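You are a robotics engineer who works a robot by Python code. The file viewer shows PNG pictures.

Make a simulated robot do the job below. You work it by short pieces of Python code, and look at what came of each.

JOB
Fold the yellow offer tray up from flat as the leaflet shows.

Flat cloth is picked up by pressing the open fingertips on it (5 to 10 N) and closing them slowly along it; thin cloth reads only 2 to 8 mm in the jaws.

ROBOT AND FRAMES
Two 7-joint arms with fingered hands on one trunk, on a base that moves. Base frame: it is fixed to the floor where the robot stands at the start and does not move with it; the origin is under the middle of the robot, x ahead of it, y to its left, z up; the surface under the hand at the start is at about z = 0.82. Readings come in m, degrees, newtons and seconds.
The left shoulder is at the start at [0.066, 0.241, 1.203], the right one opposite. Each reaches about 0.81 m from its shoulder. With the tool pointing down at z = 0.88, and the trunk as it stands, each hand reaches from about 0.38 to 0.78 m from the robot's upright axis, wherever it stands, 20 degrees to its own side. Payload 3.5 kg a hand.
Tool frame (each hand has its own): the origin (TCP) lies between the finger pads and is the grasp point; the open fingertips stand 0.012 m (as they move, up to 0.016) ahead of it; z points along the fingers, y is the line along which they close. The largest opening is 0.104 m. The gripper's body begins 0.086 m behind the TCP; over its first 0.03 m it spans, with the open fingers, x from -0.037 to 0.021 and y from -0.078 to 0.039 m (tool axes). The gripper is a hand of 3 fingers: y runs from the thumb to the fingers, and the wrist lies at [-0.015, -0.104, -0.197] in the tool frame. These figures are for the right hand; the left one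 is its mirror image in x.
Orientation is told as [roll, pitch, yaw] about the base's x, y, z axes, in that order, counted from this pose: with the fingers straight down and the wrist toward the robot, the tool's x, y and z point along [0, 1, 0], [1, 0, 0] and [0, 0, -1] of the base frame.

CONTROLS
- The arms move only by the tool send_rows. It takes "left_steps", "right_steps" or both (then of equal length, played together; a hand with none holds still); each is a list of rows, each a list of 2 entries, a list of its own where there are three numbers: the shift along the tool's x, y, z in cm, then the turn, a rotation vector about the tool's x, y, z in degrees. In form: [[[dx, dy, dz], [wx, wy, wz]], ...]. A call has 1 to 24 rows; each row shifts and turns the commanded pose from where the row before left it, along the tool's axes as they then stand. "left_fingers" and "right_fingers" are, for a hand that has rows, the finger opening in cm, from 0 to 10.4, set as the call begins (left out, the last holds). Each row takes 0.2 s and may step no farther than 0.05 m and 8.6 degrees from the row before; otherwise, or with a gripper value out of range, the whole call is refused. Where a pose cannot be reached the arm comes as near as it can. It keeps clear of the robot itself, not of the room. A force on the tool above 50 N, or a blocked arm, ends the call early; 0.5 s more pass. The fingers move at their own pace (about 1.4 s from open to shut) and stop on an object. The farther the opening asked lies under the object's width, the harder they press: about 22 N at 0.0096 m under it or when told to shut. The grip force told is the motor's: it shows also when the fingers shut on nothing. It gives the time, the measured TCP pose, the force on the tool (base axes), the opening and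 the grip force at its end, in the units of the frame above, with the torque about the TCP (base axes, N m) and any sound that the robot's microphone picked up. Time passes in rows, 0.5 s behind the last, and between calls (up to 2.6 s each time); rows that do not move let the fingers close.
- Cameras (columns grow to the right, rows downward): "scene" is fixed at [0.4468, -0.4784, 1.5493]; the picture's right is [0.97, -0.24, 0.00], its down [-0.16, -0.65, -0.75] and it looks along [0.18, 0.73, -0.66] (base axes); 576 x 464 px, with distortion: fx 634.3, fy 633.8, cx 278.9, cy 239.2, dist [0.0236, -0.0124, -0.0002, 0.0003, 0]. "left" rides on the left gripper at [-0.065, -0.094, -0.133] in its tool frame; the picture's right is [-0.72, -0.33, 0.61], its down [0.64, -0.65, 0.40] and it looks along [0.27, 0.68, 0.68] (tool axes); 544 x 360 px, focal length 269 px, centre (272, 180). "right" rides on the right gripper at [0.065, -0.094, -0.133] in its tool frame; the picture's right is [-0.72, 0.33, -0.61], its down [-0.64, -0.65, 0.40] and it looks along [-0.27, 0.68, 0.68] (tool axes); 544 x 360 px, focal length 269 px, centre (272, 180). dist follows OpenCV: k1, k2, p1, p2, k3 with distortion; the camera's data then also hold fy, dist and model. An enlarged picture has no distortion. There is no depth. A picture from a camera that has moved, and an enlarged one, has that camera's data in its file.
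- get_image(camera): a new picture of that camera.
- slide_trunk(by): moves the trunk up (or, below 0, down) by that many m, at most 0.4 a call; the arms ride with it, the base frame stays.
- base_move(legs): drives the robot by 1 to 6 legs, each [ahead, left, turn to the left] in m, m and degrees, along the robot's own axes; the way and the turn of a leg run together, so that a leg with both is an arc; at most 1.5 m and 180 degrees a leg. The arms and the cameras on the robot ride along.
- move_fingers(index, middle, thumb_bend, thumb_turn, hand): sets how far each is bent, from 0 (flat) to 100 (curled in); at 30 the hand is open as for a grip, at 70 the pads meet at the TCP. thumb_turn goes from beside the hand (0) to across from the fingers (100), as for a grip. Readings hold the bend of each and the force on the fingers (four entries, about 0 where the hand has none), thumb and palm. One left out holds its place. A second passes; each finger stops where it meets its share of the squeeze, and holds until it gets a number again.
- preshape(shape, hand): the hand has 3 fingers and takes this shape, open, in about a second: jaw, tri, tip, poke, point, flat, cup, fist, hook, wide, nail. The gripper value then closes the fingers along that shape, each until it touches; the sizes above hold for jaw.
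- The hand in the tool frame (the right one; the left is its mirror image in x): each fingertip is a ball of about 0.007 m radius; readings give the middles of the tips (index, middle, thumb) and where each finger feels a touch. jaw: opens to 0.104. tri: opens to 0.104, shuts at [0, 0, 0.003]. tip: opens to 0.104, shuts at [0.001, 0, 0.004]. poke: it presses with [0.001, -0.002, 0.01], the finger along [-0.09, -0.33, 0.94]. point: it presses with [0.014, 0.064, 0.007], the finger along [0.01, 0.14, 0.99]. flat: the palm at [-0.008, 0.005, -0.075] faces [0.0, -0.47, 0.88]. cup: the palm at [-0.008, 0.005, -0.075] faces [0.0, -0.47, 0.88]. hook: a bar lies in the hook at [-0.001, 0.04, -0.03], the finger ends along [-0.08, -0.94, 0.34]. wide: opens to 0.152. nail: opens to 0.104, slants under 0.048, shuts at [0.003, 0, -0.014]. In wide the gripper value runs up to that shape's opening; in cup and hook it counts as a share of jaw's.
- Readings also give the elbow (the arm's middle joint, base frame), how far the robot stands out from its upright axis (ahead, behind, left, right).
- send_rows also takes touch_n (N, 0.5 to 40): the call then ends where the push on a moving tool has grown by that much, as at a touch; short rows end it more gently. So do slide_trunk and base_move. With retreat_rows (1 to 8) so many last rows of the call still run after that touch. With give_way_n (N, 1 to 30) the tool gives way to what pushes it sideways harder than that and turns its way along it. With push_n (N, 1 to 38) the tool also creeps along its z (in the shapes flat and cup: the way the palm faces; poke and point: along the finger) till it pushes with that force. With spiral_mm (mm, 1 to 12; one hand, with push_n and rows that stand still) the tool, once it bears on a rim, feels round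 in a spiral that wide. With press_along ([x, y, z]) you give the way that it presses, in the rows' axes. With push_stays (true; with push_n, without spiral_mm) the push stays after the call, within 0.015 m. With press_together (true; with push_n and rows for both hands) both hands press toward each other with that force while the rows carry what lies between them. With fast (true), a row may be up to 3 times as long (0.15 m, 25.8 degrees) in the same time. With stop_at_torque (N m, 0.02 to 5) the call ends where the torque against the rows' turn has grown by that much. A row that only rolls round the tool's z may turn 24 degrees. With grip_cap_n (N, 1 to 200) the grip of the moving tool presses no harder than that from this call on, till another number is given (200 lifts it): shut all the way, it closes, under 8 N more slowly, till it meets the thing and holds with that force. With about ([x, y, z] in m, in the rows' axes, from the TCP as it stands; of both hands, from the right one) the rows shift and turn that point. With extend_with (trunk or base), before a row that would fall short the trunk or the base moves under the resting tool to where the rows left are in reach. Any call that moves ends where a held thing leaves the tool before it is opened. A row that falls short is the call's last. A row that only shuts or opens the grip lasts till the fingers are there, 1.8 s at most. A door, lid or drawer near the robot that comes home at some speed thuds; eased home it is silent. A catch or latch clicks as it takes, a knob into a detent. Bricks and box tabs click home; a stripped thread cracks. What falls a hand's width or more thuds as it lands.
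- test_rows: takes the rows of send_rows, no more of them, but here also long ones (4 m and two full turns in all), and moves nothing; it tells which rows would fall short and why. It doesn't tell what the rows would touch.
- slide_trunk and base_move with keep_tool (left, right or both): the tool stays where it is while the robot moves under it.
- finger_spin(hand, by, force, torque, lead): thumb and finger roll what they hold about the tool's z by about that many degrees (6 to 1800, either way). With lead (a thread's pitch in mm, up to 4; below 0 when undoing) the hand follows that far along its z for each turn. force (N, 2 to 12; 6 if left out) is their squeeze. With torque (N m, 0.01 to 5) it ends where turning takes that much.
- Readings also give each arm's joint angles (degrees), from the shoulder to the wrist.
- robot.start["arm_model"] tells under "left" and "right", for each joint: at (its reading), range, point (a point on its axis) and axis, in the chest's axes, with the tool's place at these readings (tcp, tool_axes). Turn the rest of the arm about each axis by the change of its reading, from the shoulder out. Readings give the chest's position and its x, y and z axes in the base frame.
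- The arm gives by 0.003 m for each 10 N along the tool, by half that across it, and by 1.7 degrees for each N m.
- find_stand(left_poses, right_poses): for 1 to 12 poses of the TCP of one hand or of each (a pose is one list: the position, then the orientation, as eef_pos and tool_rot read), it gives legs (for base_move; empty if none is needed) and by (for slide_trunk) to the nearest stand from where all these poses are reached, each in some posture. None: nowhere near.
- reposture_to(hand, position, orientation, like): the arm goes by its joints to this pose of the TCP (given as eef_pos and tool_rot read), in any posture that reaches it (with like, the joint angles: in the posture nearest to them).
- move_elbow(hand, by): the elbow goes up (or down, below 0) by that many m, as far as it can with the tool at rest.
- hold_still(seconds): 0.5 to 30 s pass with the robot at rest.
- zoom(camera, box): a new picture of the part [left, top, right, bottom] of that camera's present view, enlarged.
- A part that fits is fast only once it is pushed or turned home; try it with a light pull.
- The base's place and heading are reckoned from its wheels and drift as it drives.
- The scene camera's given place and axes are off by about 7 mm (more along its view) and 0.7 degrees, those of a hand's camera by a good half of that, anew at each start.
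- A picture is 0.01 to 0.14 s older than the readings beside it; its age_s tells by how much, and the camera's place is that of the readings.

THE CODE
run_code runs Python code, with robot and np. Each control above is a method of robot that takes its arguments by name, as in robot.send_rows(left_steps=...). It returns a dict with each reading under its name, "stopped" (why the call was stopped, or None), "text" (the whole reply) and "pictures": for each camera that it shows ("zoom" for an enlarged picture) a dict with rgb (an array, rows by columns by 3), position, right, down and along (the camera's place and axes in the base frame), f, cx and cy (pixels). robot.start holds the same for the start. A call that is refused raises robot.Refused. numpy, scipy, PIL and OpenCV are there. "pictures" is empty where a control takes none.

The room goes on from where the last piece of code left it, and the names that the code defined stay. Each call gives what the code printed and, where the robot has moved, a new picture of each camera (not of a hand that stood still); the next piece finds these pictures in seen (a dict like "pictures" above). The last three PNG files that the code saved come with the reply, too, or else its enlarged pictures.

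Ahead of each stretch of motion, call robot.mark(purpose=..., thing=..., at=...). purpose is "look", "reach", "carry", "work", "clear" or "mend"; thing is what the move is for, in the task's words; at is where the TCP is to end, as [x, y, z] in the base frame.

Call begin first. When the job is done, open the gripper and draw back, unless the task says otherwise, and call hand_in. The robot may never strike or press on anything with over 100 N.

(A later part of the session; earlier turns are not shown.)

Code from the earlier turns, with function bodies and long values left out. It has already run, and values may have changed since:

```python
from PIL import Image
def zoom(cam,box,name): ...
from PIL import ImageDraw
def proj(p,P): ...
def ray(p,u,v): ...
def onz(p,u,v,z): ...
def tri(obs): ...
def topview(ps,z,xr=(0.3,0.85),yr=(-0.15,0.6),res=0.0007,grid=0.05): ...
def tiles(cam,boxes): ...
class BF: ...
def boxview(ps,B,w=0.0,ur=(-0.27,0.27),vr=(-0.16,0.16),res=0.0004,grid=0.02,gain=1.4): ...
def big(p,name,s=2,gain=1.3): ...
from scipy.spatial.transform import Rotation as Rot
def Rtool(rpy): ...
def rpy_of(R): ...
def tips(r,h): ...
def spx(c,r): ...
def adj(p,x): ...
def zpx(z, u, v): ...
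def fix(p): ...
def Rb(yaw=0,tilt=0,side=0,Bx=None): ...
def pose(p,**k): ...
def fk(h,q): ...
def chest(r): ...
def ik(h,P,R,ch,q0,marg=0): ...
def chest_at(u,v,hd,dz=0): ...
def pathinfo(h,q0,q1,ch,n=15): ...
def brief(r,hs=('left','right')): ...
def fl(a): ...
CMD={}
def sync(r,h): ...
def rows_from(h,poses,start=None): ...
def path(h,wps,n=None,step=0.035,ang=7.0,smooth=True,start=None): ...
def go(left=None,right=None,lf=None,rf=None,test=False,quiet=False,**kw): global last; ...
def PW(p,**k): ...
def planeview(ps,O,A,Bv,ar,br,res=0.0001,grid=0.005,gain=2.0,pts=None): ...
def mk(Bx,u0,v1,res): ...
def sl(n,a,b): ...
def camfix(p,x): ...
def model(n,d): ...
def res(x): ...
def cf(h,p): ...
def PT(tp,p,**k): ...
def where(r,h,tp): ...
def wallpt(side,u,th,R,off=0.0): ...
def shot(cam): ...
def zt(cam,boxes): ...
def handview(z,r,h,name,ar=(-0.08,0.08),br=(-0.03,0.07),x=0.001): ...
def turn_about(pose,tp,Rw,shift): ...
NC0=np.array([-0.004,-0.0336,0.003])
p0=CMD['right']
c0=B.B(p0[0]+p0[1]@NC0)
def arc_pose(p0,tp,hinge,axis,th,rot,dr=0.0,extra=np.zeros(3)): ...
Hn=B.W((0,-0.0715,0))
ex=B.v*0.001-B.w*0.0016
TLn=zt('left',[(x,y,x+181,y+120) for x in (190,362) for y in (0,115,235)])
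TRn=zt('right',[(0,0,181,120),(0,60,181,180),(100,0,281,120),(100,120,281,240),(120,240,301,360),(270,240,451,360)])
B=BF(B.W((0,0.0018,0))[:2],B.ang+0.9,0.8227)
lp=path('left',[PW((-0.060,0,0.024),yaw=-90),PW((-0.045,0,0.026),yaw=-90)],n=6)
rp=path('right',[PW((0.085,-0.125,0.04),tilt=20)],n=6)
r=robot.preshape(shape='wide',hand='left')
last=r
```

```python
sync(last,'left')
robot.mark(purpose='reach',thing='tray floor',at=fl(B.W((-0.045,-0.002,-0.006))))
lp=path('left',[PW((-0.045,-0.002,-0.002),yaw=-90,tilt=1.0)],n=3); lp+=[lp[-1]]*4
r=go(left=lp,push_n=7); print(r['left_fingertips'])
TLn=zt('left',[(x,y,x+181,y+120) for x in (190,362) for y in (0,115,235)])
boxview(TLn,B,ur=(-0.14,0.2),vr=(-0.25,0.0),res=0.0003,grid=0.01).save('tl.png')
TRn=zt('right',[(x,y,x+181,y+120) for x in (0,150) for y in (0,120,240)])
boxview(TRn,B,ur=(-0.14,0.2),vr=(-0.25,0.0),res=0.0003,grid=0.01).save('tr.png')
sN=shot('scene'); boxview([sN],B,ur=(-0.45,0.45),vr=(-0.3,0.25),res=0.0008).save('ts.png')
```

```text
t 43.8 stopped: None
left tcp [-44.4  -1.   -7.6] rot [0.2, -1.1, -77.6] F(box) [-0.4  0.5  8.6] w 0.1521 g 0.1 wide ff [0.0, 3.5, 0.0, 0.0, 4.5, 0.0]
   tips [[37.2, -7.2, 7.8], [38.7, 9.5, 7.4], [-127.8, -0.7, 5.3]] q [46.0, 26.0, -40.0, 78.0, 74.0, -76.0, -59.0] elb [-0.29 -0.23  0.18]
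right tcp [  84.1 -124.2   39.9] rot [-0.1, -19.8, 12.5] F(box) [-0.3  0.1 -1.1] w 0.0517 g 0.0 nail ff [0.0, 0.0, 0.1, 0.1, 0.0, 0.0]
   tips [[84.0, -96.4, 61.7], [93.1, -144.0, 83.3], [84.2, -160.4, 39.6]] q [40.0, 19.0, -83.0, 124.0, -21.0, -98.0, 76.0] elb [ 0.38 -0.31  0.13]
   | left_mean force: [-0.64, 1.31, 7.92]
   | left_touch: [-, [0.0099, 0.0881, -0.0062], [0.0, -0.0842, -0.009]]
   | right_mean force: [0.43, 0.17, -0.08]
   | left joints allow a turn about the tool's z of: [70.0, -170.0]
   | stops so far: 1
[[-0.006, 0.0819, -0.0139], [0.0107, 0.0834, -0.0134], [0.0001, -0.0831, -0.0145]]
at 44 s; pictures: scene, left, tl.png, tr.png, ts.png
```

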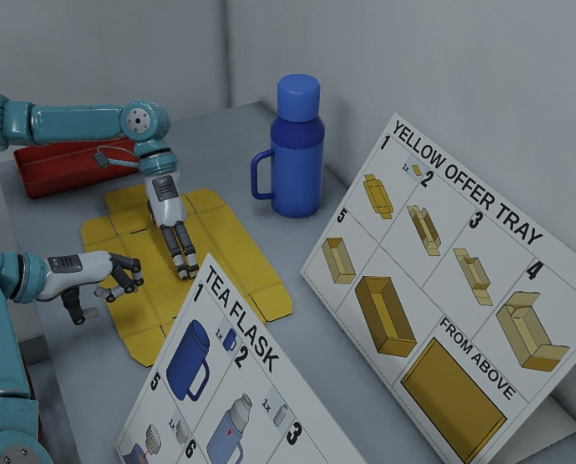

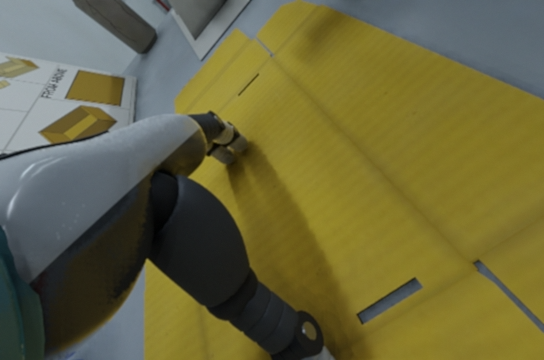

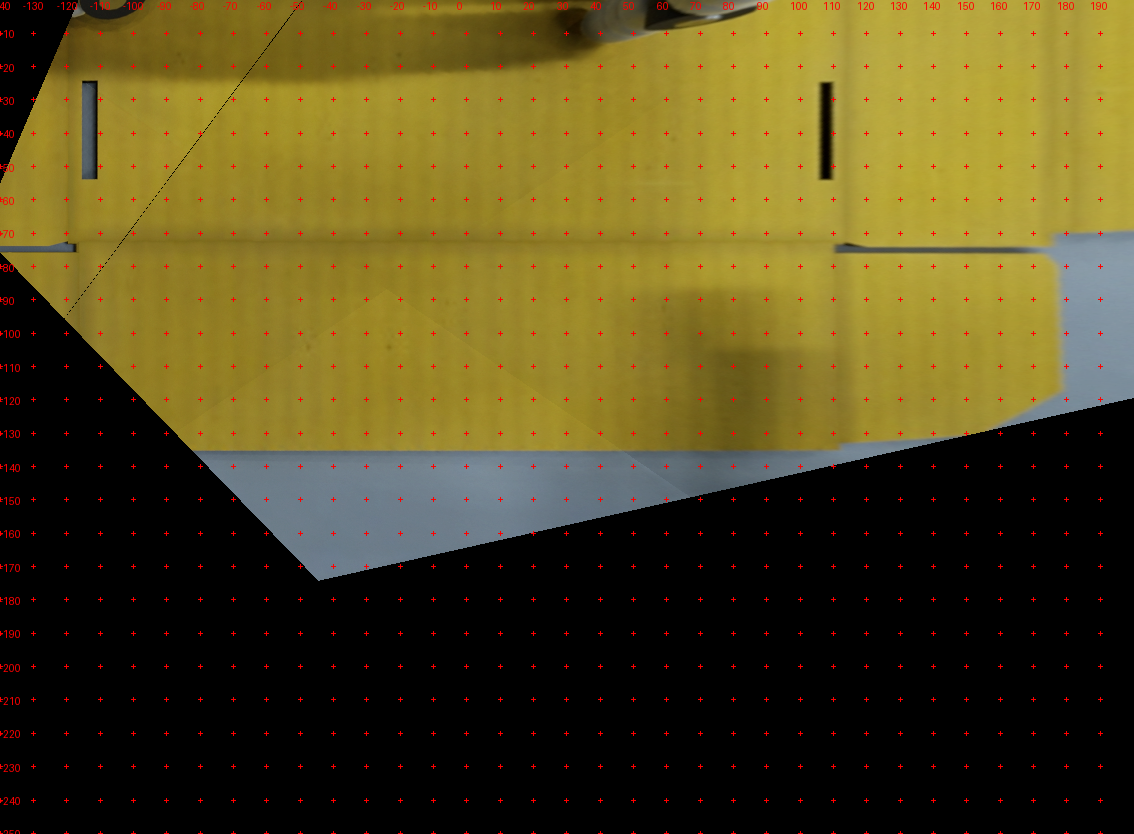

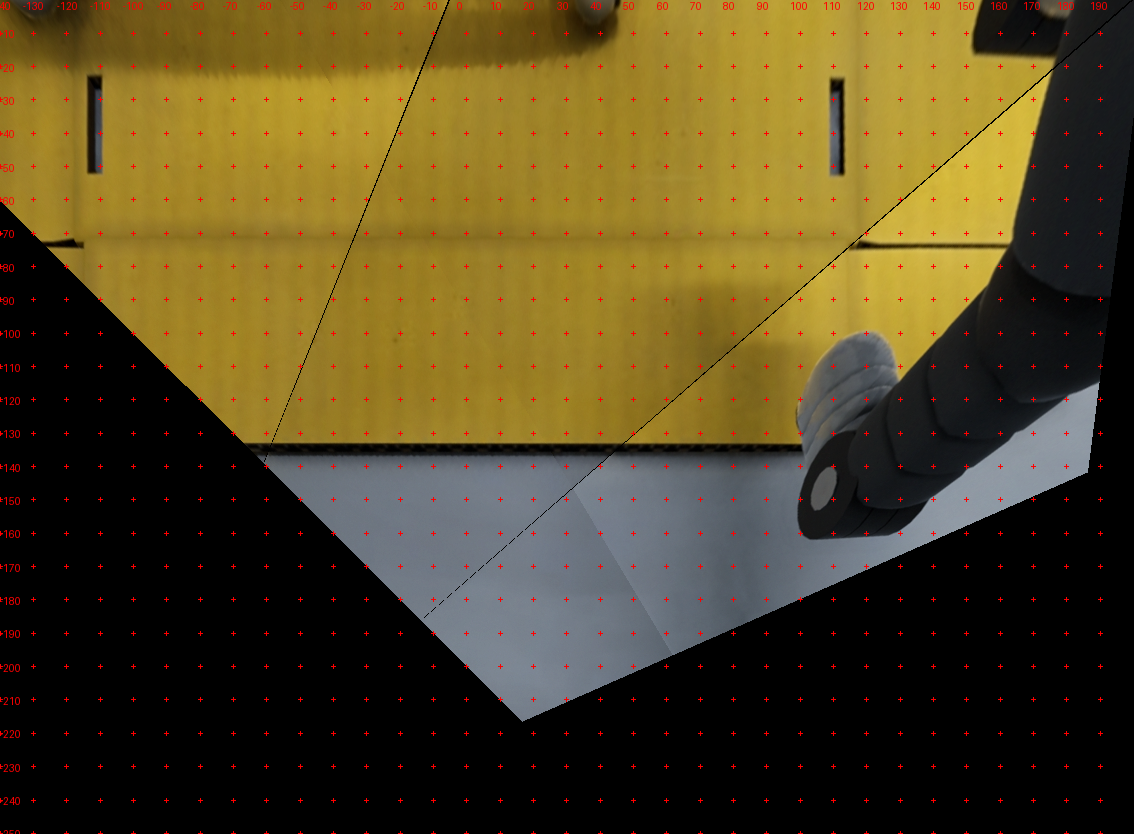

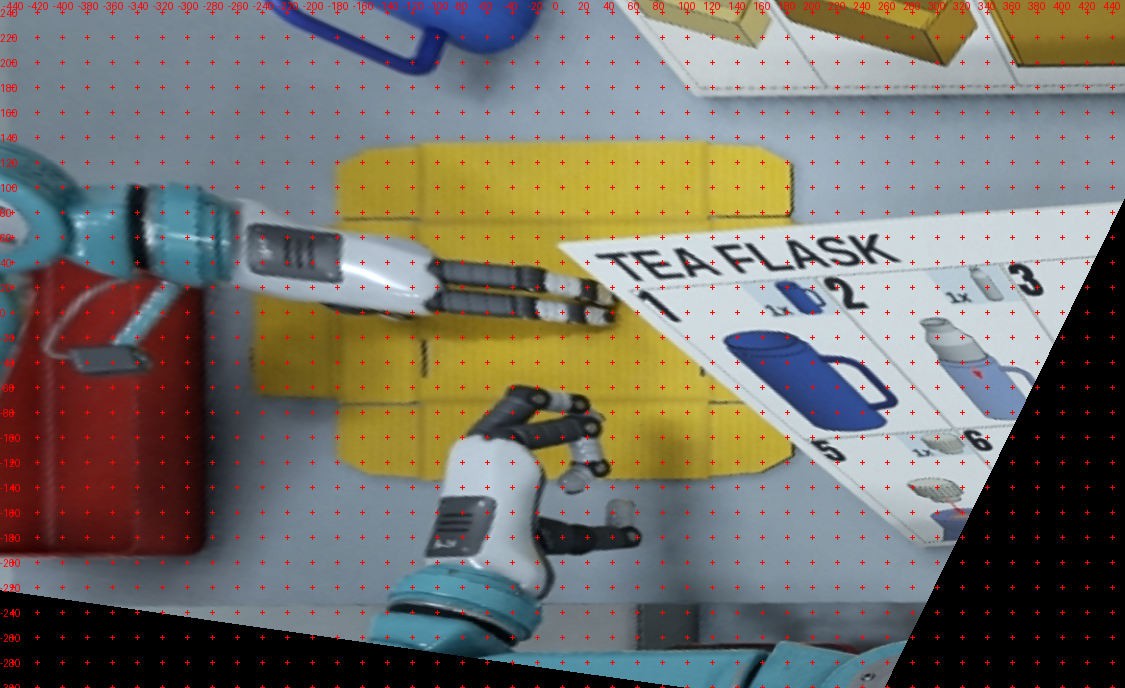

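```python
Bprev=B; lprev=np.array(last['left_eef_pos'])
robot.mark(purpose='carry',thing='drag the blank to overhang the table edge',at=fl(lprev-B.v*0.187))
r=robot.base_move(legs=[[-0.1864,-0.0147,0.0]]); last=r; brief(r); print(r['robot x, y, heading'],r['stands out'])
```

```text
t 46.0 stopped: None
left tcp [ -43.8 -189.6   -8.6] rot [0.0, -1.1, -77.9] F(box) [-1.2 -2.7  8.6] w 0.1522 g 0.0 wide ff [0.1, 4.4, 0.1, 0.1, 4.3, 0.0]
   tips [[37.8, -196.3, 6.9], [38.7, -180.8, 5.4], [-128.8, -191.5, 4.4]] q [46.0, 26.0, -40.0, 78.0, 74.0, -76.0, -59.0] elb [-0.29 -0.42  0.18]
right tcp [  83.1 -312.5   42.3] rot [-0.1, -19.8, 12.6] F(box) [-0.2  0.8 -0.5] w 0.0517 g 0.2 nail ff [0.0, 0.0, 0.0, 0.1, 0.0, 0.0]
   tips [[82.9, -284.6, 64.1], [92.1, -332.3, 85.7], [83.3, -348.6, 42.0]] q [40.0, 19.0, -83.0, 124.0, -21.0, -98.0, 76.0] elb [ 0.37 -0.5   0.13]
   | left_touch: [-, [0.0096, 0.0869, -0.0065], [-0.0014, -0.0832, -0.0089]]
   | stops so far: 1
[-0.1985, 0.1211, 8.0] [0.562, 0.24, 0.433, 0.371]
at 46 s; pictures: scene, right, left
```

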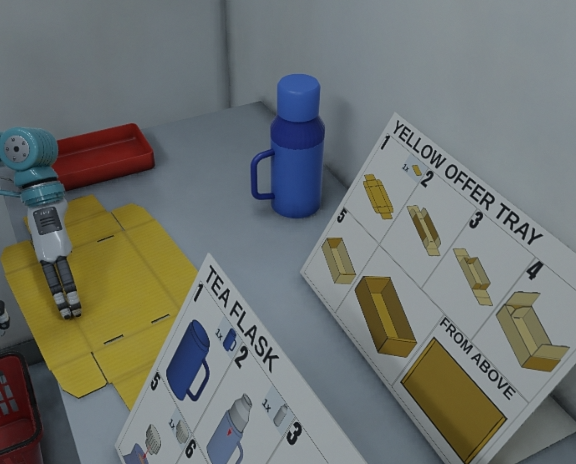

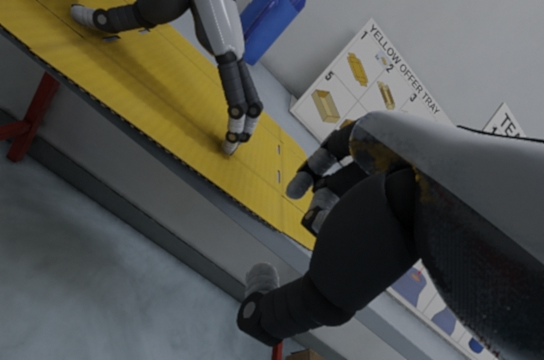

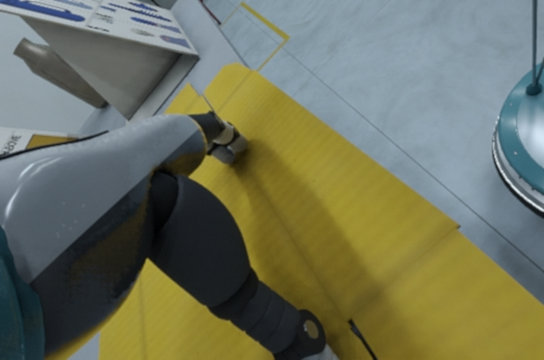

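```python
BT=Bprev  # table frame: edge at v=-0.2345
sync(last,'right')
TLn=zt('left',[(x,y,x+181,y+120) for x in (60,220,362) for y in (30,135,240)])
boxview(TLn,BT,ur=(-0.27,0.27),vr=(-0.32,0.02),res=0.0004).save('tl.png')
TRn=zt('right',[(x,y,x+181,y+120) for x in (0,150) for y in (0,70,140)])
boxview(TRn,BT,ur=(-0.27,0.27),vr=(-0.32,0.02),res=0.0004).save('tr.png')
TSn=zt('scene',[(x,y,x+125,y+100) for x in (0,100) for y in (180,265,350)])
boxview(TSn,BT,ur=(-0.32,0.32),vr=(-0.32,0.04),res=0.0005).save('ts.png')
```

```text
at 46 s; pictures: tl.png, tr.png, ts.png
```

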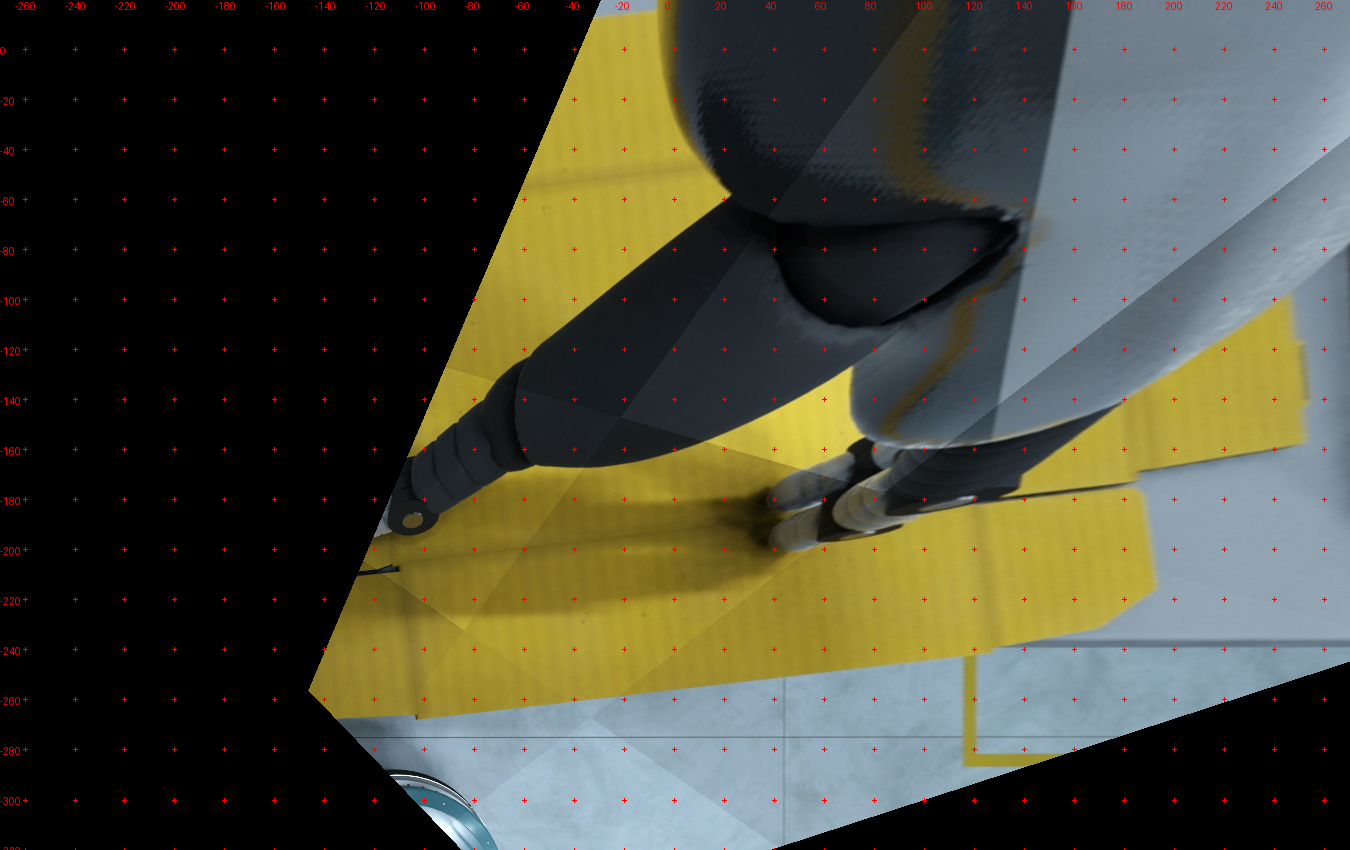

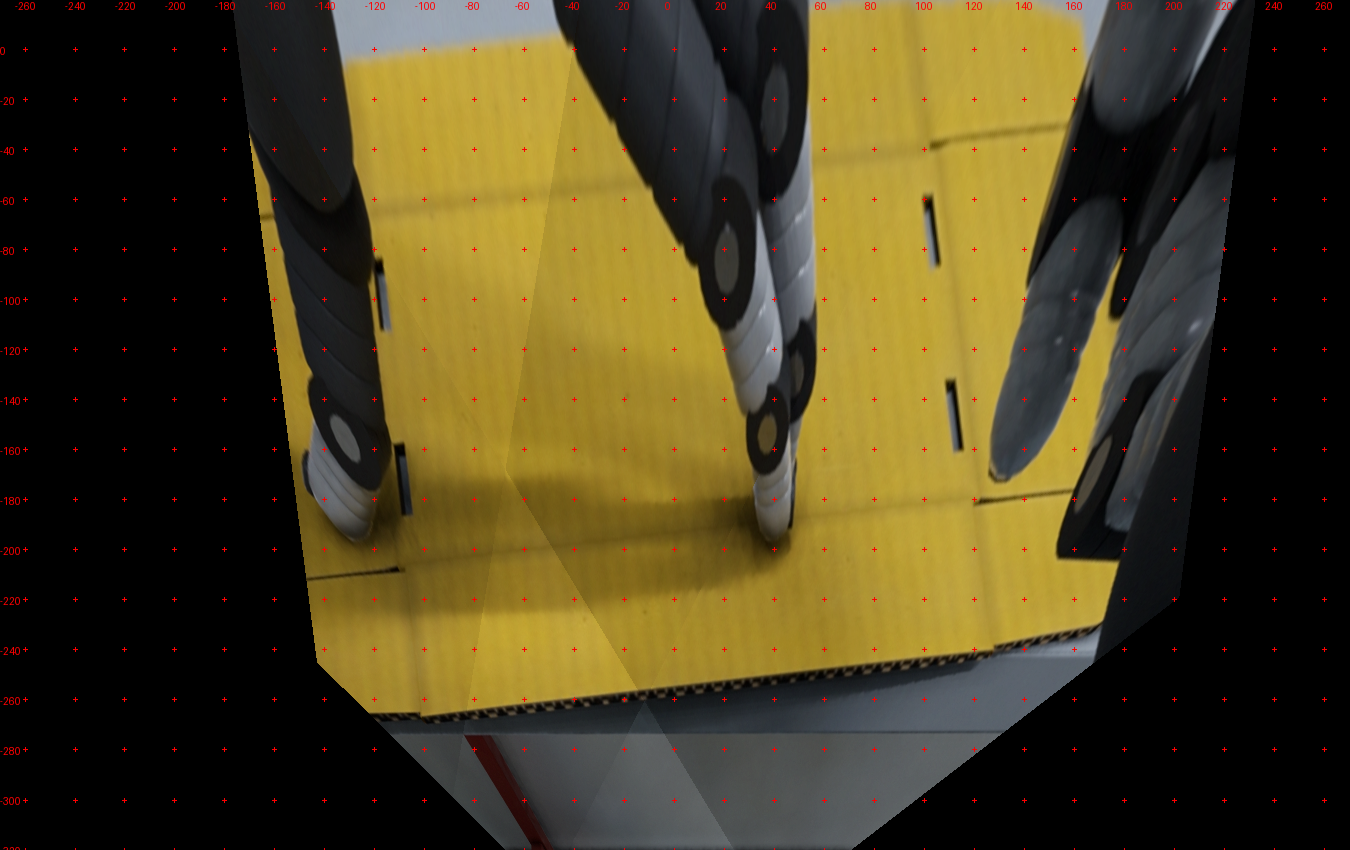

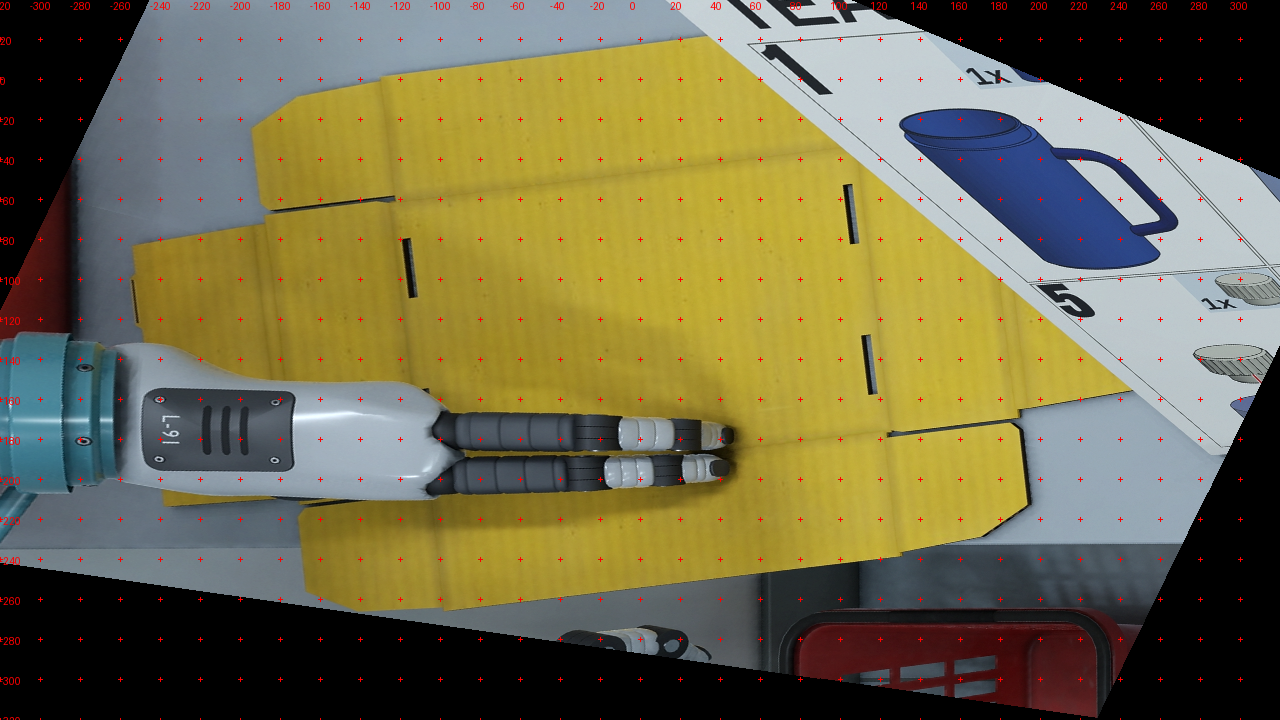

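```python
B=BF(BT.W((-0.003,-0.1223,0))[:2],BT.ang+6.5,0.8227); print(B.c,B.ang)
sync(last,'left'); sync(last,'right')
robot.mark(purpose='reach',thing='tray floor, to hold it',at=fl(B.W((-0.115,0.0,-0.007))))
r=robot.preshape(shape='wide',hand='right'); last=r
cur=B.B(CMD['left'][0]); print(cur)
lp=path('left',[(CMD['left'][0]+B.w*0.014,CMD['left'][1]),PW((-0.105,-0.008,0.008),yaw=-90,tilt=1),PW((-0.115,0,0.001),yaw=-90,tilt=1)],step=0.02)
TB=np.array([0,-0.033,0.003])
rp=path('right',[PT(TB,(0.02,-0.165,0.0),tilt=26)],n=len(lp))
go(lp,rp,test=True)
r=go(lp,rp,rf=5.0,quiet=True)
r=go(left=[CMD['left']]*4,push_n=12,push_stays=True); print(r['right_fingertips'],where(r,'right',TB))
```

```text
[0.35736928 0.29412349 0.8227    ] 19.042092430036035
[-0.04812801 -0.06227463 -0.0086    ]
every row is in reach
left fingertips at the last pose, as now bent (base frame): [[0.342, 0.324, 0.84], [0.359, 0.33, 0.839], [0.294, 0.482, 0.838]]
right fingertips at the last pose, as now bent (base frame): [[0.297, 0.256, 0.887], [0.299, 0.24, 0.881], [0.159, 0.202, 0.815]]
t 50.6 stopped: None
left tcp [-115.     2.3   -8.2] rot [0.2, -1.0, -70.8] F(box) [-2.2 -1.1 13.2] w 0.1517 g 0.0 wide ff [0.0, 4.9, 0.0, 0.0, 8.6, 0.1]
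   tips [[-33.4, -3.5, 7.1], [-31.4, 12.3, 6.9], [-199.3, 0.9, 6.3]] q [51.0, 28.0, -36.0, 63.0, 78.0, -76.0, -68.0] elb [-0.32 -0.25  0.2 ]
right tcp [  21.3 -138.2   16.3] rot [0.1, -26.0, 18.8] F(box) [-0.4  0.   0. ] w 0.0498 g 0.1 wide ff [0.0, 0.1, 0.1, 0.0, 0.0, 0.0]
   tips [[15.3, -107.5, 26.8], [32.2, -107.8, 27.1], [21.3, -166.5, -1.2]] q [44.0, 13.0, -85.0, 107.0, -24.0, -82.0, 79.0] elb [ 0.3  -0.4   0.14]
   | left_mean force: [-0.75, 0.52, 5.98]
   | left_touch: [-, [0.009, 0.0885, -0.0071], [-0.0009, -0.084, -0.0097]]
   | right_mean force: [0.13, 0.03, 0.18]
   | left joints allow a turn about the tool's z of: [30.0, -200.0]
   | stops so far: 1
[[0.0061, 0.0322, 0.004], [-0.0108, 0.0321, 0.0036], [-0.0001, -0.0331, 0.0033]] [  21.2 -166.5   -0.9]
at 51 s; pictures: scene, right, left
```

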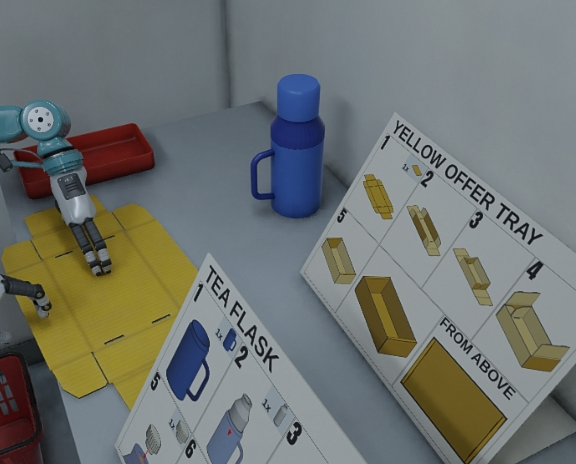

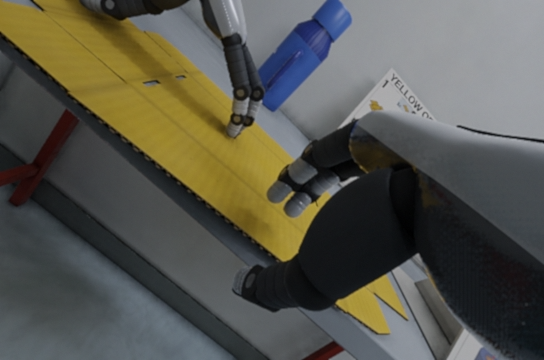

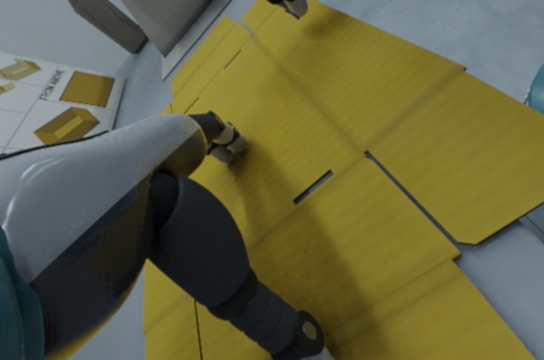

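```python
def blank(near=0,far=0,ears=(0,0,0,0),eL=(0,0,0),eR=(0,0,0)):
    """polylines in box coords. ears: NL,NR,FL,FR"""
    L=[np.array([[-.118,-.071,0],[.118,-.071,0],[.118,.071,0],[-.118,.071,0],[-.118,-.071,0]])]
    for su in(-1,1):
        for sv in(-1,1): L.append(np.array([[su*a,sv*b,0] for a,b in((.1095,.023),(.114,.023),(.114,.0525),(.1095,.0525),(.1095,.023))]))
    for k,(sv,th) in enumerate(((-1,near),(1,far))):
        t=np.radians(th); d=np.array([0,sv*np.cos(t),np.sin(t)]); n=np.array([0,-sv*np.sin(t),np.cos(t)]); h=np.array([0,sv*.071,0]); U=np.array([1.,0,0])
        L.append(np.array([h-.115*U,h-.115*U+.063*d,h+.115*U+.063*d,h+.115*U]))
        for j,su in enumerate((-1,1)):
            e=np.radians(ears[2*k+j]); a=su*U*np.cos(e)+n*np.sin(e); o=h+su*.1145*U
            L.append(np.array([o+a*x+d*y for x,y in((0,.0035),(.063,.0035),(.0675,.008),(.0675,.0455),(.043,.058),(0,.061))]))
    for su,an in((-1,eL),(1,eR)):
        o=np.array([su*.118,0,0]); t=0; V=np.array([0,1.,0])
        for a,l,w0,w1 in zip(an,(.0635,.0065,.0606),(.073,.0685,.0685),(.073,.0685,.0655)):
            t+=np.radians(a); o2=o+l*np.array([su*np.cos(t),0,np.sin(t)])
            L.append(np.array([o-w0*V,o2-w1*V,o2+w1*V,o+w0*V])); o=o2
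    return L
def overlay(p,name,Bx=None,s=2,gain=1.3,extra=None,**k):
    Bx=Bx or B
    im=np.clip(p['rgb'].astype(float)*gain,0,255).astype(np.uint8); I=Image.fromarray(im).resize((im.shape[1]*s,im.shape[0]*s),Image.LANCZOS); D=ImageDraw.Draw(I)
    Ls=[Bx.W(l) for l in blank(**k)]+[BT.W(np.array([[-.45,-.2355,-.0025],[.45,-.2355,-.0025]]))]
    for l in Ls:
        for a,b in zip(l,l[1:]):
            P=a+np.linspace(0,1,12)[:,None]*(b-a); uv,z=proj(p,P); uv=(uv+0.5)*s
            for i in range(11):
                if z[i]>0.02 and z[i+1]>0.02: D.line([*uv[i],*uv[i+1]],fill=(255,0,0))
    if name: I.save(name)
    return I
overlay(shot('left'),'o1.png'); overlay(shot('right'),'o2.png')
```

```text
at 51 s; pictures: o1.png, o2.png
```

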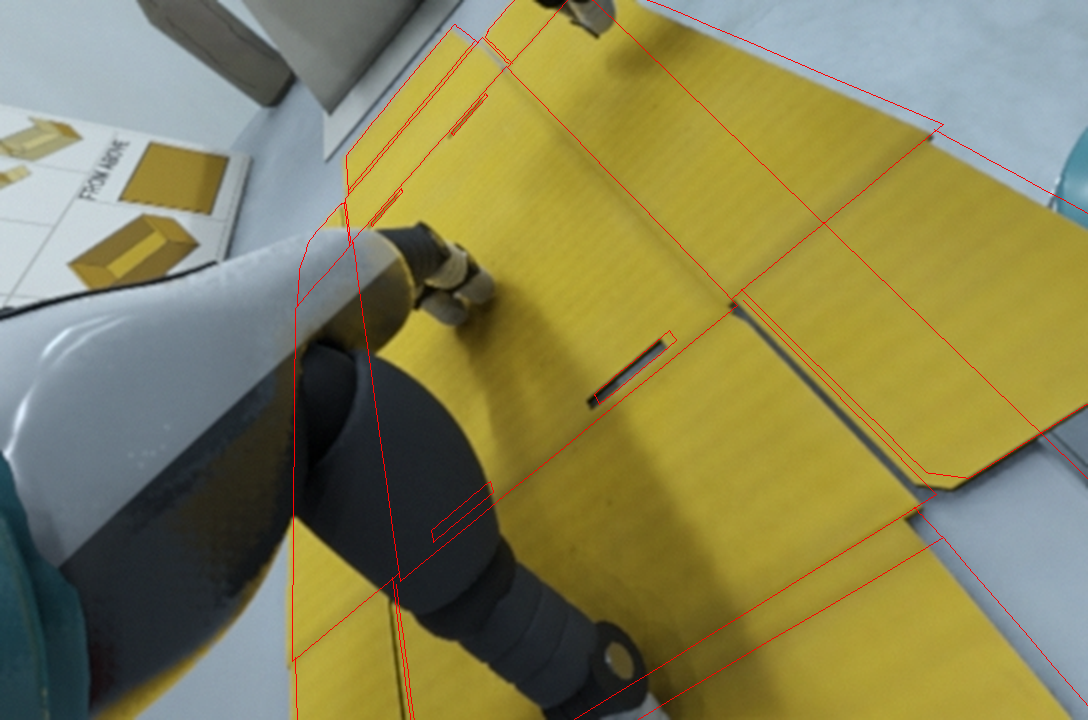

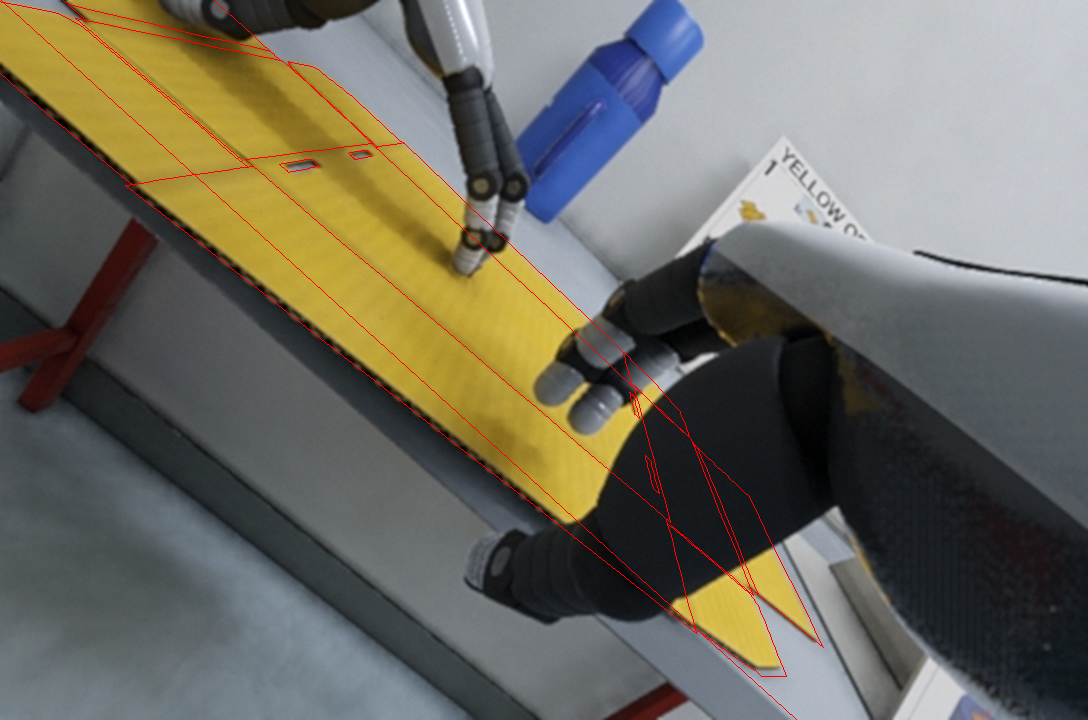

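```python
B=BF(B.W((0,0.0025,0))[:2],B.ang,0.8227)
robot.mark(purpose='work',thing='fold up the near long wall',at=fl(PT(TB,wallpt(-1,0.05,115,0.050,0.0105),tilt=8)[0]))
wps=[PT(TB,(0.005,-0.145,-0.019),tilt=34),PT(TB,(0.002,-0.129,-0.018),tilt=34)]
rp=path('right',wps,step=0.012,smooth=False)
for th,rho,o,u,tl in ((8,.057,.016,.003,33),(18,.056,.014,.007,31),(30,.054,.012,.013,28),(45,.052,.0105,.022,24),(60,.051,.0105,.03,20)):
    rp.append(PT(TB,wallpt(-1,u,th,rho,o),tilt=tl))
print(len(rp))
r=go(right=rp); print(where(r,'right',TB))
overlay(shot('left'),'o1.png',near=60)
```

```text
9
t 53.0 stopped: None
left tcp [-114.2   -0.3   -7.8] rot [0.2, -1.1, -70.3] F(box) [ 1.8  1.1 10.9] w 0.1518 g 0.0 wide ff [0.0, 4.8, 0.0, 0.1, 7.1, 0.1]
   tips [[-32.5, -5.4, 7.6], [-31.8, 13.0, 6.7], [-198.5, -2.1, 5.6]] q [51.0, 28.0, -36.0, 63.0, 78.0, -76.0, -68.0] elb [-0.32 -0.25  0.2 ]
right tcp [ 30.4 -76.5  51.3] rot [0.1, -19.8, 19.1] F(box) [ 0.1 -0.   0. ] w 0.0498 g 0.1 wide ff [0.1, 0.0, 0.1, 0.0, 0.0, 0.0]
   tips [[24.3, -44.9, 58.5], [41.2, -45.1, 58.8], [31.1, -105.8, 38.3]] q [52.0, 10.0, -76.0, 101.0, -6.0, -79.0, 70.0] elb [ 0.3  -0.35  0.17]
   | left_touch: [-, [0.0094, 0.0866, -0.006], [0.0, -0.0842, -0.0087]]
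   | right joints allow a turn about the tool's z of: [70.0, -80.0]
   | stops so far: 1
[  30.5 -106.6   37.3]
at 53 s; pictures: scene, right, o1.png
```

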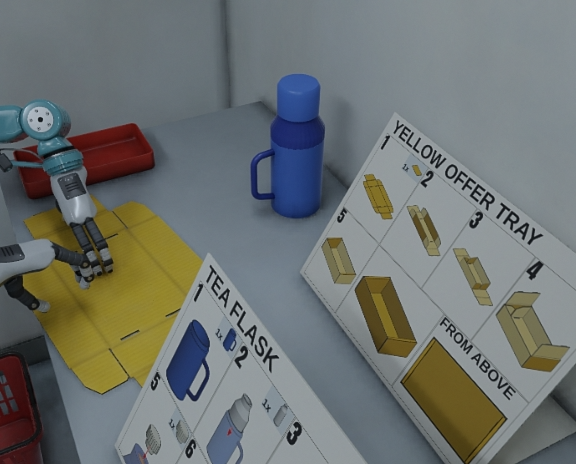

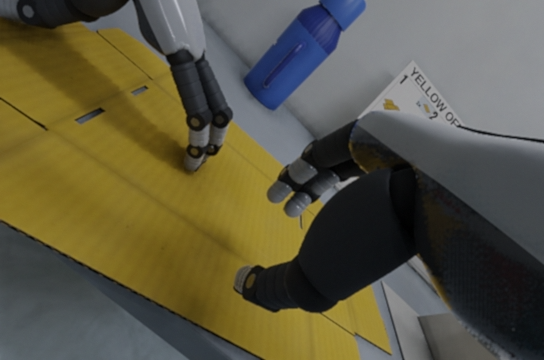

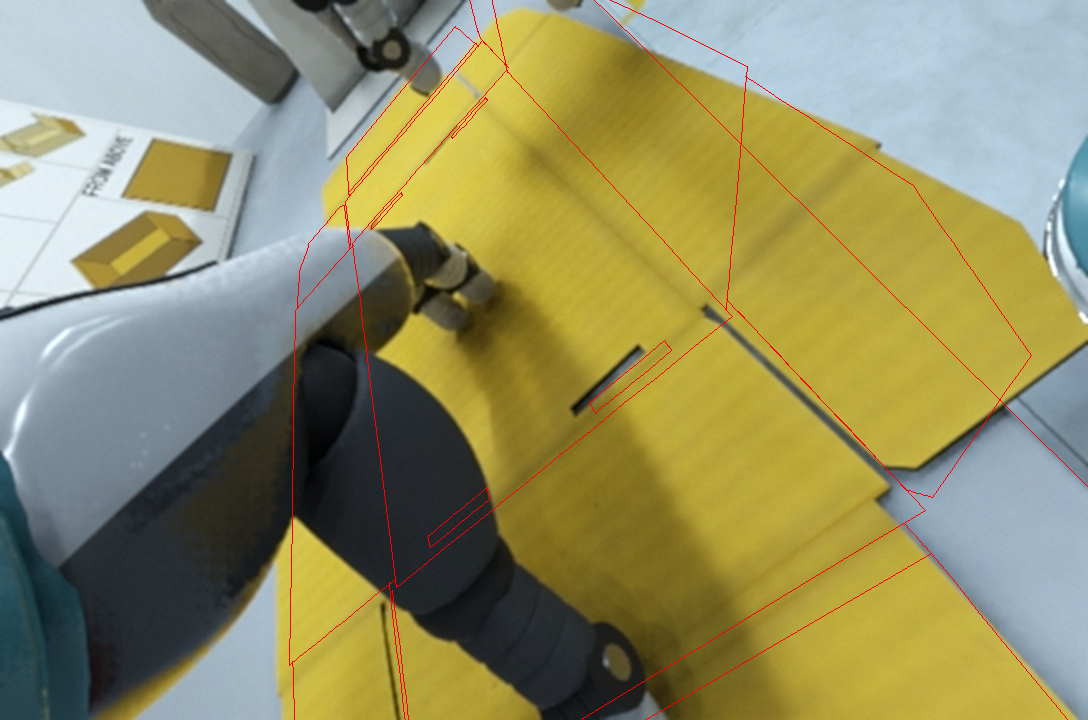

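```python
TLn=zt('left',[(x,y,x+181,y+120) for x in (60,220,362) for y in (0,120,240)])
boxview(TLn,BT,ur=(-0.27,0.27),vr=(-0.29,0.05),res=0.0004).save('tl.png')
TRn=zt('right',[(x,y,x+181,y+120) for x in (0,130,260) for y in (0,120,240)])
boxview(TRn,BT,ur=(-0.27,0.27),vr=(-0.29,0.05),res=0.0004).save('tr.png')
za=cf('scene',zoom('scene',[0,235,110,325],'z1.png'))
handview([za],last,'right','v1.png',br=(-0.03,0.1))
```

```text
at 53 s; pictures: tr.png, z1.png, v1.png
```

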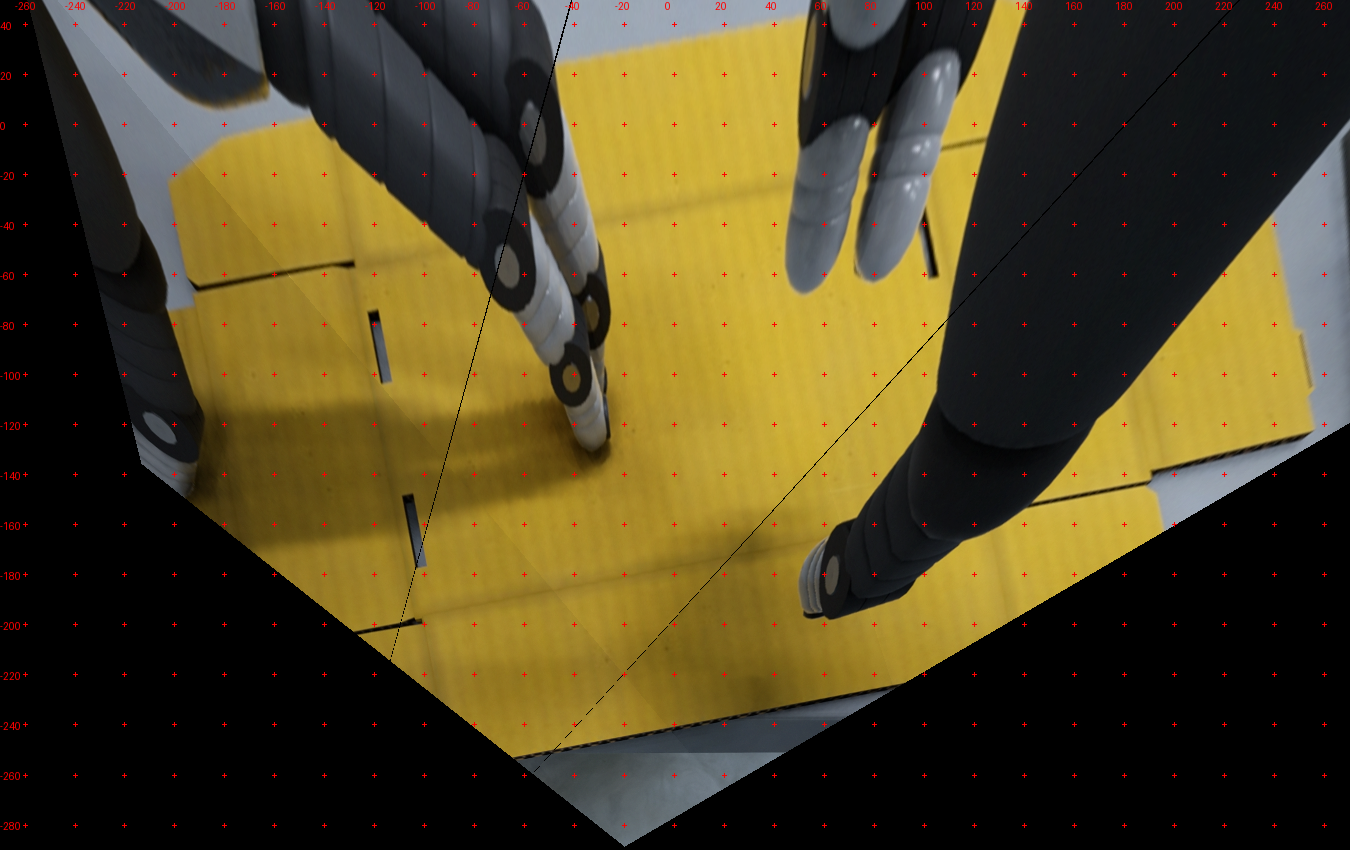

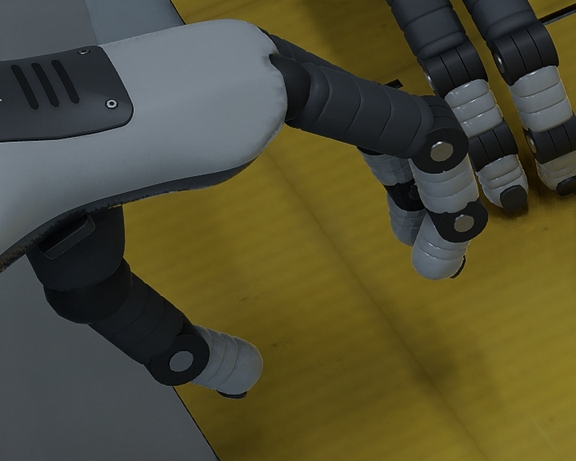

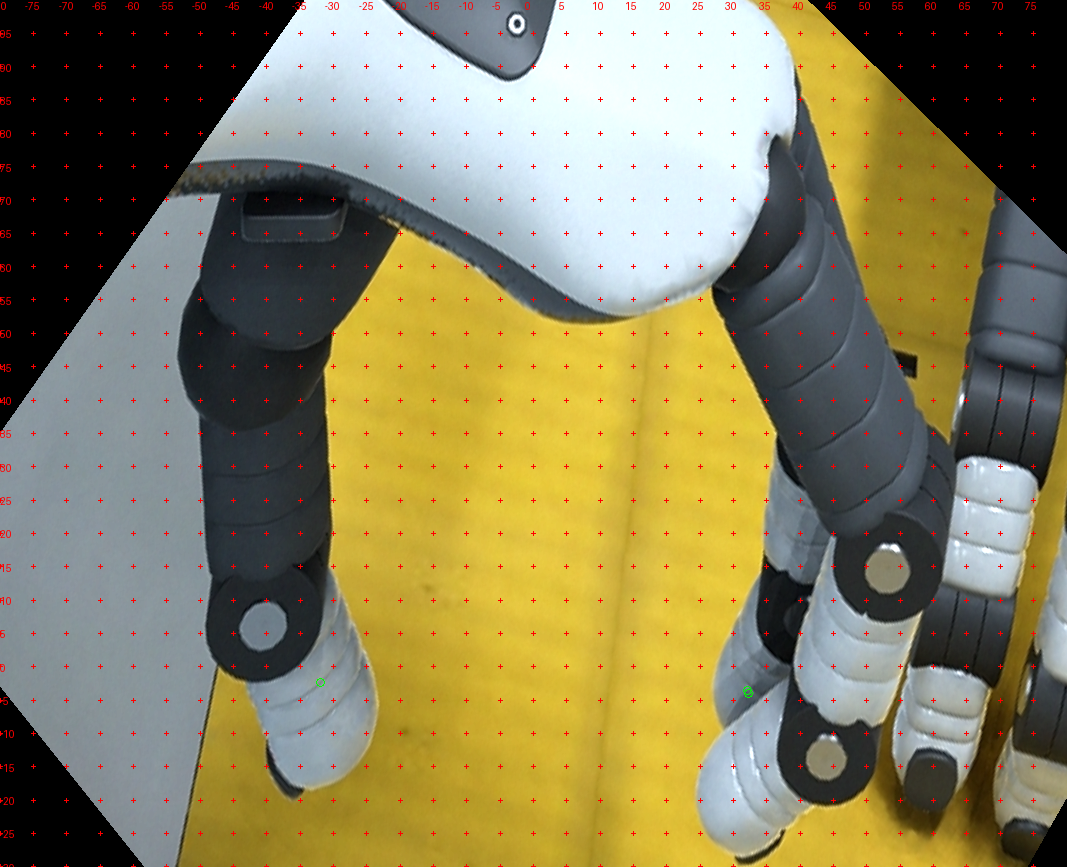

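```python
B=BF(BT.W((-0.0015,-0.1047,0))[:2],BT.ang+10.8,0.8227); print(B.c,B.ang)
sync(last,'left'); sync(last,'right')
TH=np.array([0,-0.034,-0.012])
sh=-BT.v*0.07
def shf(p): return (p[0]+sh,p[1])
Lh=PT(TH,(-0.095,-0.155,0.012),tilt=26); Rh=PW((0.012,0.0,0.035),yaw=80)
lp=path('left',[(CMD['left'][0]+B.w*0.025-BT.v*0.004,CMD['left'][1]),shf(PW((-0.125,-0.06,0.055),yaw=-40,tilt=12)),shf(Lh)],n=16)
rp=path('right',[shf(PW((0.06,-0.03,0.055),yaw=40,tilt=8)),shf(Rh)],n=16)
go(lp,rp,test=True)
ch=chest(last); ch2=(ch[0]-sh,ch[1])
def chk(h,pose,ch,q=None):
    q,e=ik(h,pose[0],pose[1],ch,np.array(q if q is not None else last[h+'_joint angles'],float),2); pts=ch[0]+fk(h,q)[2]@ch[1].T
    print(h,'err %.1f'%e,np.round(q),'elbow',np.round(BT.B(pts[3]),2),'wrist',np.round(BT.B(pts[5]),2))
chk('left',PT(TH,(-0.095,-0.127,-0.011),tilt=26),ch2,[35,20,-70,120,-20,-80,70]); chk('left',PT(TH,wallpt(-1,-0.09,115,.05,.0105),tilt=10),ch2,[35,20,-70,120,-20,-80,70]); chk('right',PW((0.012,0,0.012),yaw=80),ch2,[60,30,-57,80,80,-70,-50])
Bf=BF(BT.W((0,-0.187,0))[:2],BT.ang,0.8227)
chk('right',(Bf.W((0.04,0.10,0.02)),Rb(tilt=-22,Bx=Bf)),ch2,[60,5,-57,60,30,-70,40])
chk('right',(Bf.W((0.23,-0.03,0.0)),Rb(tilt=26,Bx=Bf)),ch2,[20,50,-47,126,-10,-64,68])
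chk('left',(Bf.W((-0.23,-0.03,0.0)),Rb(tilt=26,Bx=Bf)),ch2,[20,50,-47,126,-10,-64,68])
chk('left',(Bf.W((-0.06,-0.071,0.045)),Rb(tilt=5,Bx=Bf)),ch2,[40,30,-60,126,0,-90,68])
chk('right',(Bf.W((0.114,0,0.03)),Rb(yaw=90,Bx=Bf)),ch2,[60,30,-57,80,80,-70,-50])
```

```text
[0.37487502 0.29648124 0.8227    ] 23.342092430036033
every row is in reach
left fingertips at the last pose, as now bent (base frame): [[0.222, 0.344, 0.881], [0.216, 0.361, 0.881], [0.081, 0.292, 0.81]]
right fingertips at the last pose, as now bent (base frame): [[0.299, 0.299, 0.854], [0.316, 0.303, 0.854], [0.32, 0.238, 0.856]]
left err 0.0 [ 18.  33. -66. 123. -39. -89.  83.] elbow [-0.33 -0.48  0.12] wrist [-0.06 -0.39  0.12]
left err 0.0 [ 31.  29. -48. 122.  -6. -95.  64.] elbow [-0.31 -0.41  0.14] wrist [-0.07 -0.28  0.22]
right err 0.0 [ 71.  -2. -72.  46.  90. -62. -60.] elbow [ 0.27 -0.31  0.25] wrist [ 0.11 -0.09  0.21]
right err 0.0 [ 72.  -7. -73.  51.  47. -79.  51.] elbow [ 0.25 -0.31  0.26] wrist [ 0.06 -0.11  0.24]
right err 0.0 [ 13.  41. -54. 126. -30. -63.  71.] elbow [ 0.47 -0.56  0.14] wrist [ 0.25 -0.4   0.13]
left err 0.0 [  1.  70. -49. 130. -35. -58. 100.] elbow [-0.46 -0.52  0.26] wrist [-0.25 -0.4   0.13]
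left err 0.0 [  31.   37.  -63.  140.   -3. -103.   72.] elbow [-0.34 -0.42  0.15] wrist [-0.08 -0.38  0.23]
right err 0.0 [ 57.  25. -61.  91.  78. -70. -44.] elbow [ 0.41 -0.37  0.21] wrist [ 0.22 -0.17  0.23]
at 53 s; pictures: scene
```

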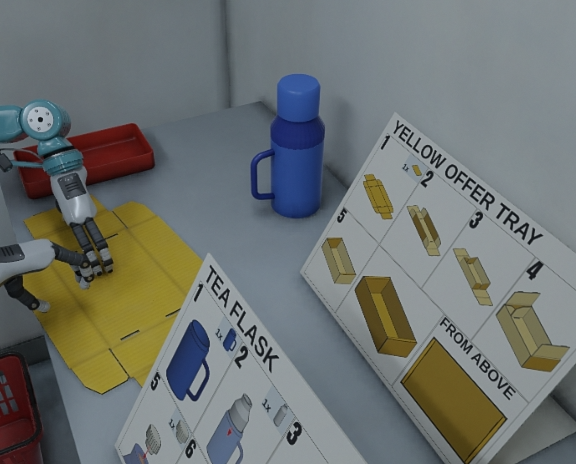

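```python
sh=-BT.v*0.06
Lh=PT(TH,(-0.095,-0.158,0.016),tilt=26); Rh=PW((0.012,0.0,0.03),yaw=80)
lp=path('left',[(CMD['left'][0]+B.w*0.028-BT.v*0.004,CMD['left'][1]),shf(PW((-0.125,-0.06,0.06),yaw=-40,tilt=12)),shf(Lh)],n=17)
rp=path('right',[shf(PW((0.06,-0.03,0.055),yaw=40,tilt=8)),shf(Rh)],n=17)
robot.mark(purpose='mend',thing='swap hands: right holds the floor, left hooks the near long wall',at=fl(Lh[0]))
r=go(lp,rp,lf=10.4,rf=4.0,quiet=True); print(r['stopped'])
r=robot.preshape(shape='nail',hand='left')
a=np.radians(BT.ang-r['robot x, y, heading'][2])
r=robot.base_move(legs=[[float(0.06*np.cos(a)),float(0.06*np.sin(a)),0.0]]); last=r; brief(r); print(r['robot x, y, heading'])
sync(r,'left'); sync(r,'right')
overlay(shot('left'),'o1.png'); overlay(shot('right'),'o2.png')
```

```text
None
t 60.0 stopped: None
left tcp [ -97.9 -124.5   15.4] rot [0.0, -25.9, 22.7] F(box) [-0.1  0.3 -1.1] w 0.0946 g 0.0 nail ff [0.0, 0.0, 0.0, 0.1, 0.0, 0.0]
   tips [[-96.3, -71.7, 37.6], [-107.4, -148.9, 55.5], [-98.2, -176.7, -11.4]] q [-14.0, 8.0, -34.0, 129.0, -52.0, -64.0, 52.0] elb [-0.32 -0.49  0.09]
right tcp [12.   1.3 30.6] rot [-0.1, 0.3, 103.2] F(box) [ 0.5  0.4 -0.3] w 0.0413 g 0.0 wide ff [0.0, 0.1, 0.0, 0.0, 0.0, 0.0]
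   tips [[-16.0, -0.1, 25.9], [-12.6, 16.8, 27.6], [39.9, -3.6, 27.0]] q [76.0, -2.0, -80.0, 43.0, 100.0, -60.0, -61.0] elb [ 0.23 -0.26  0.28]
   | stops so far: 1
[-0.1383, 0.1343, 8.0]
at 62 s; pictures: scene, right, left, o1.png, o2.png
```

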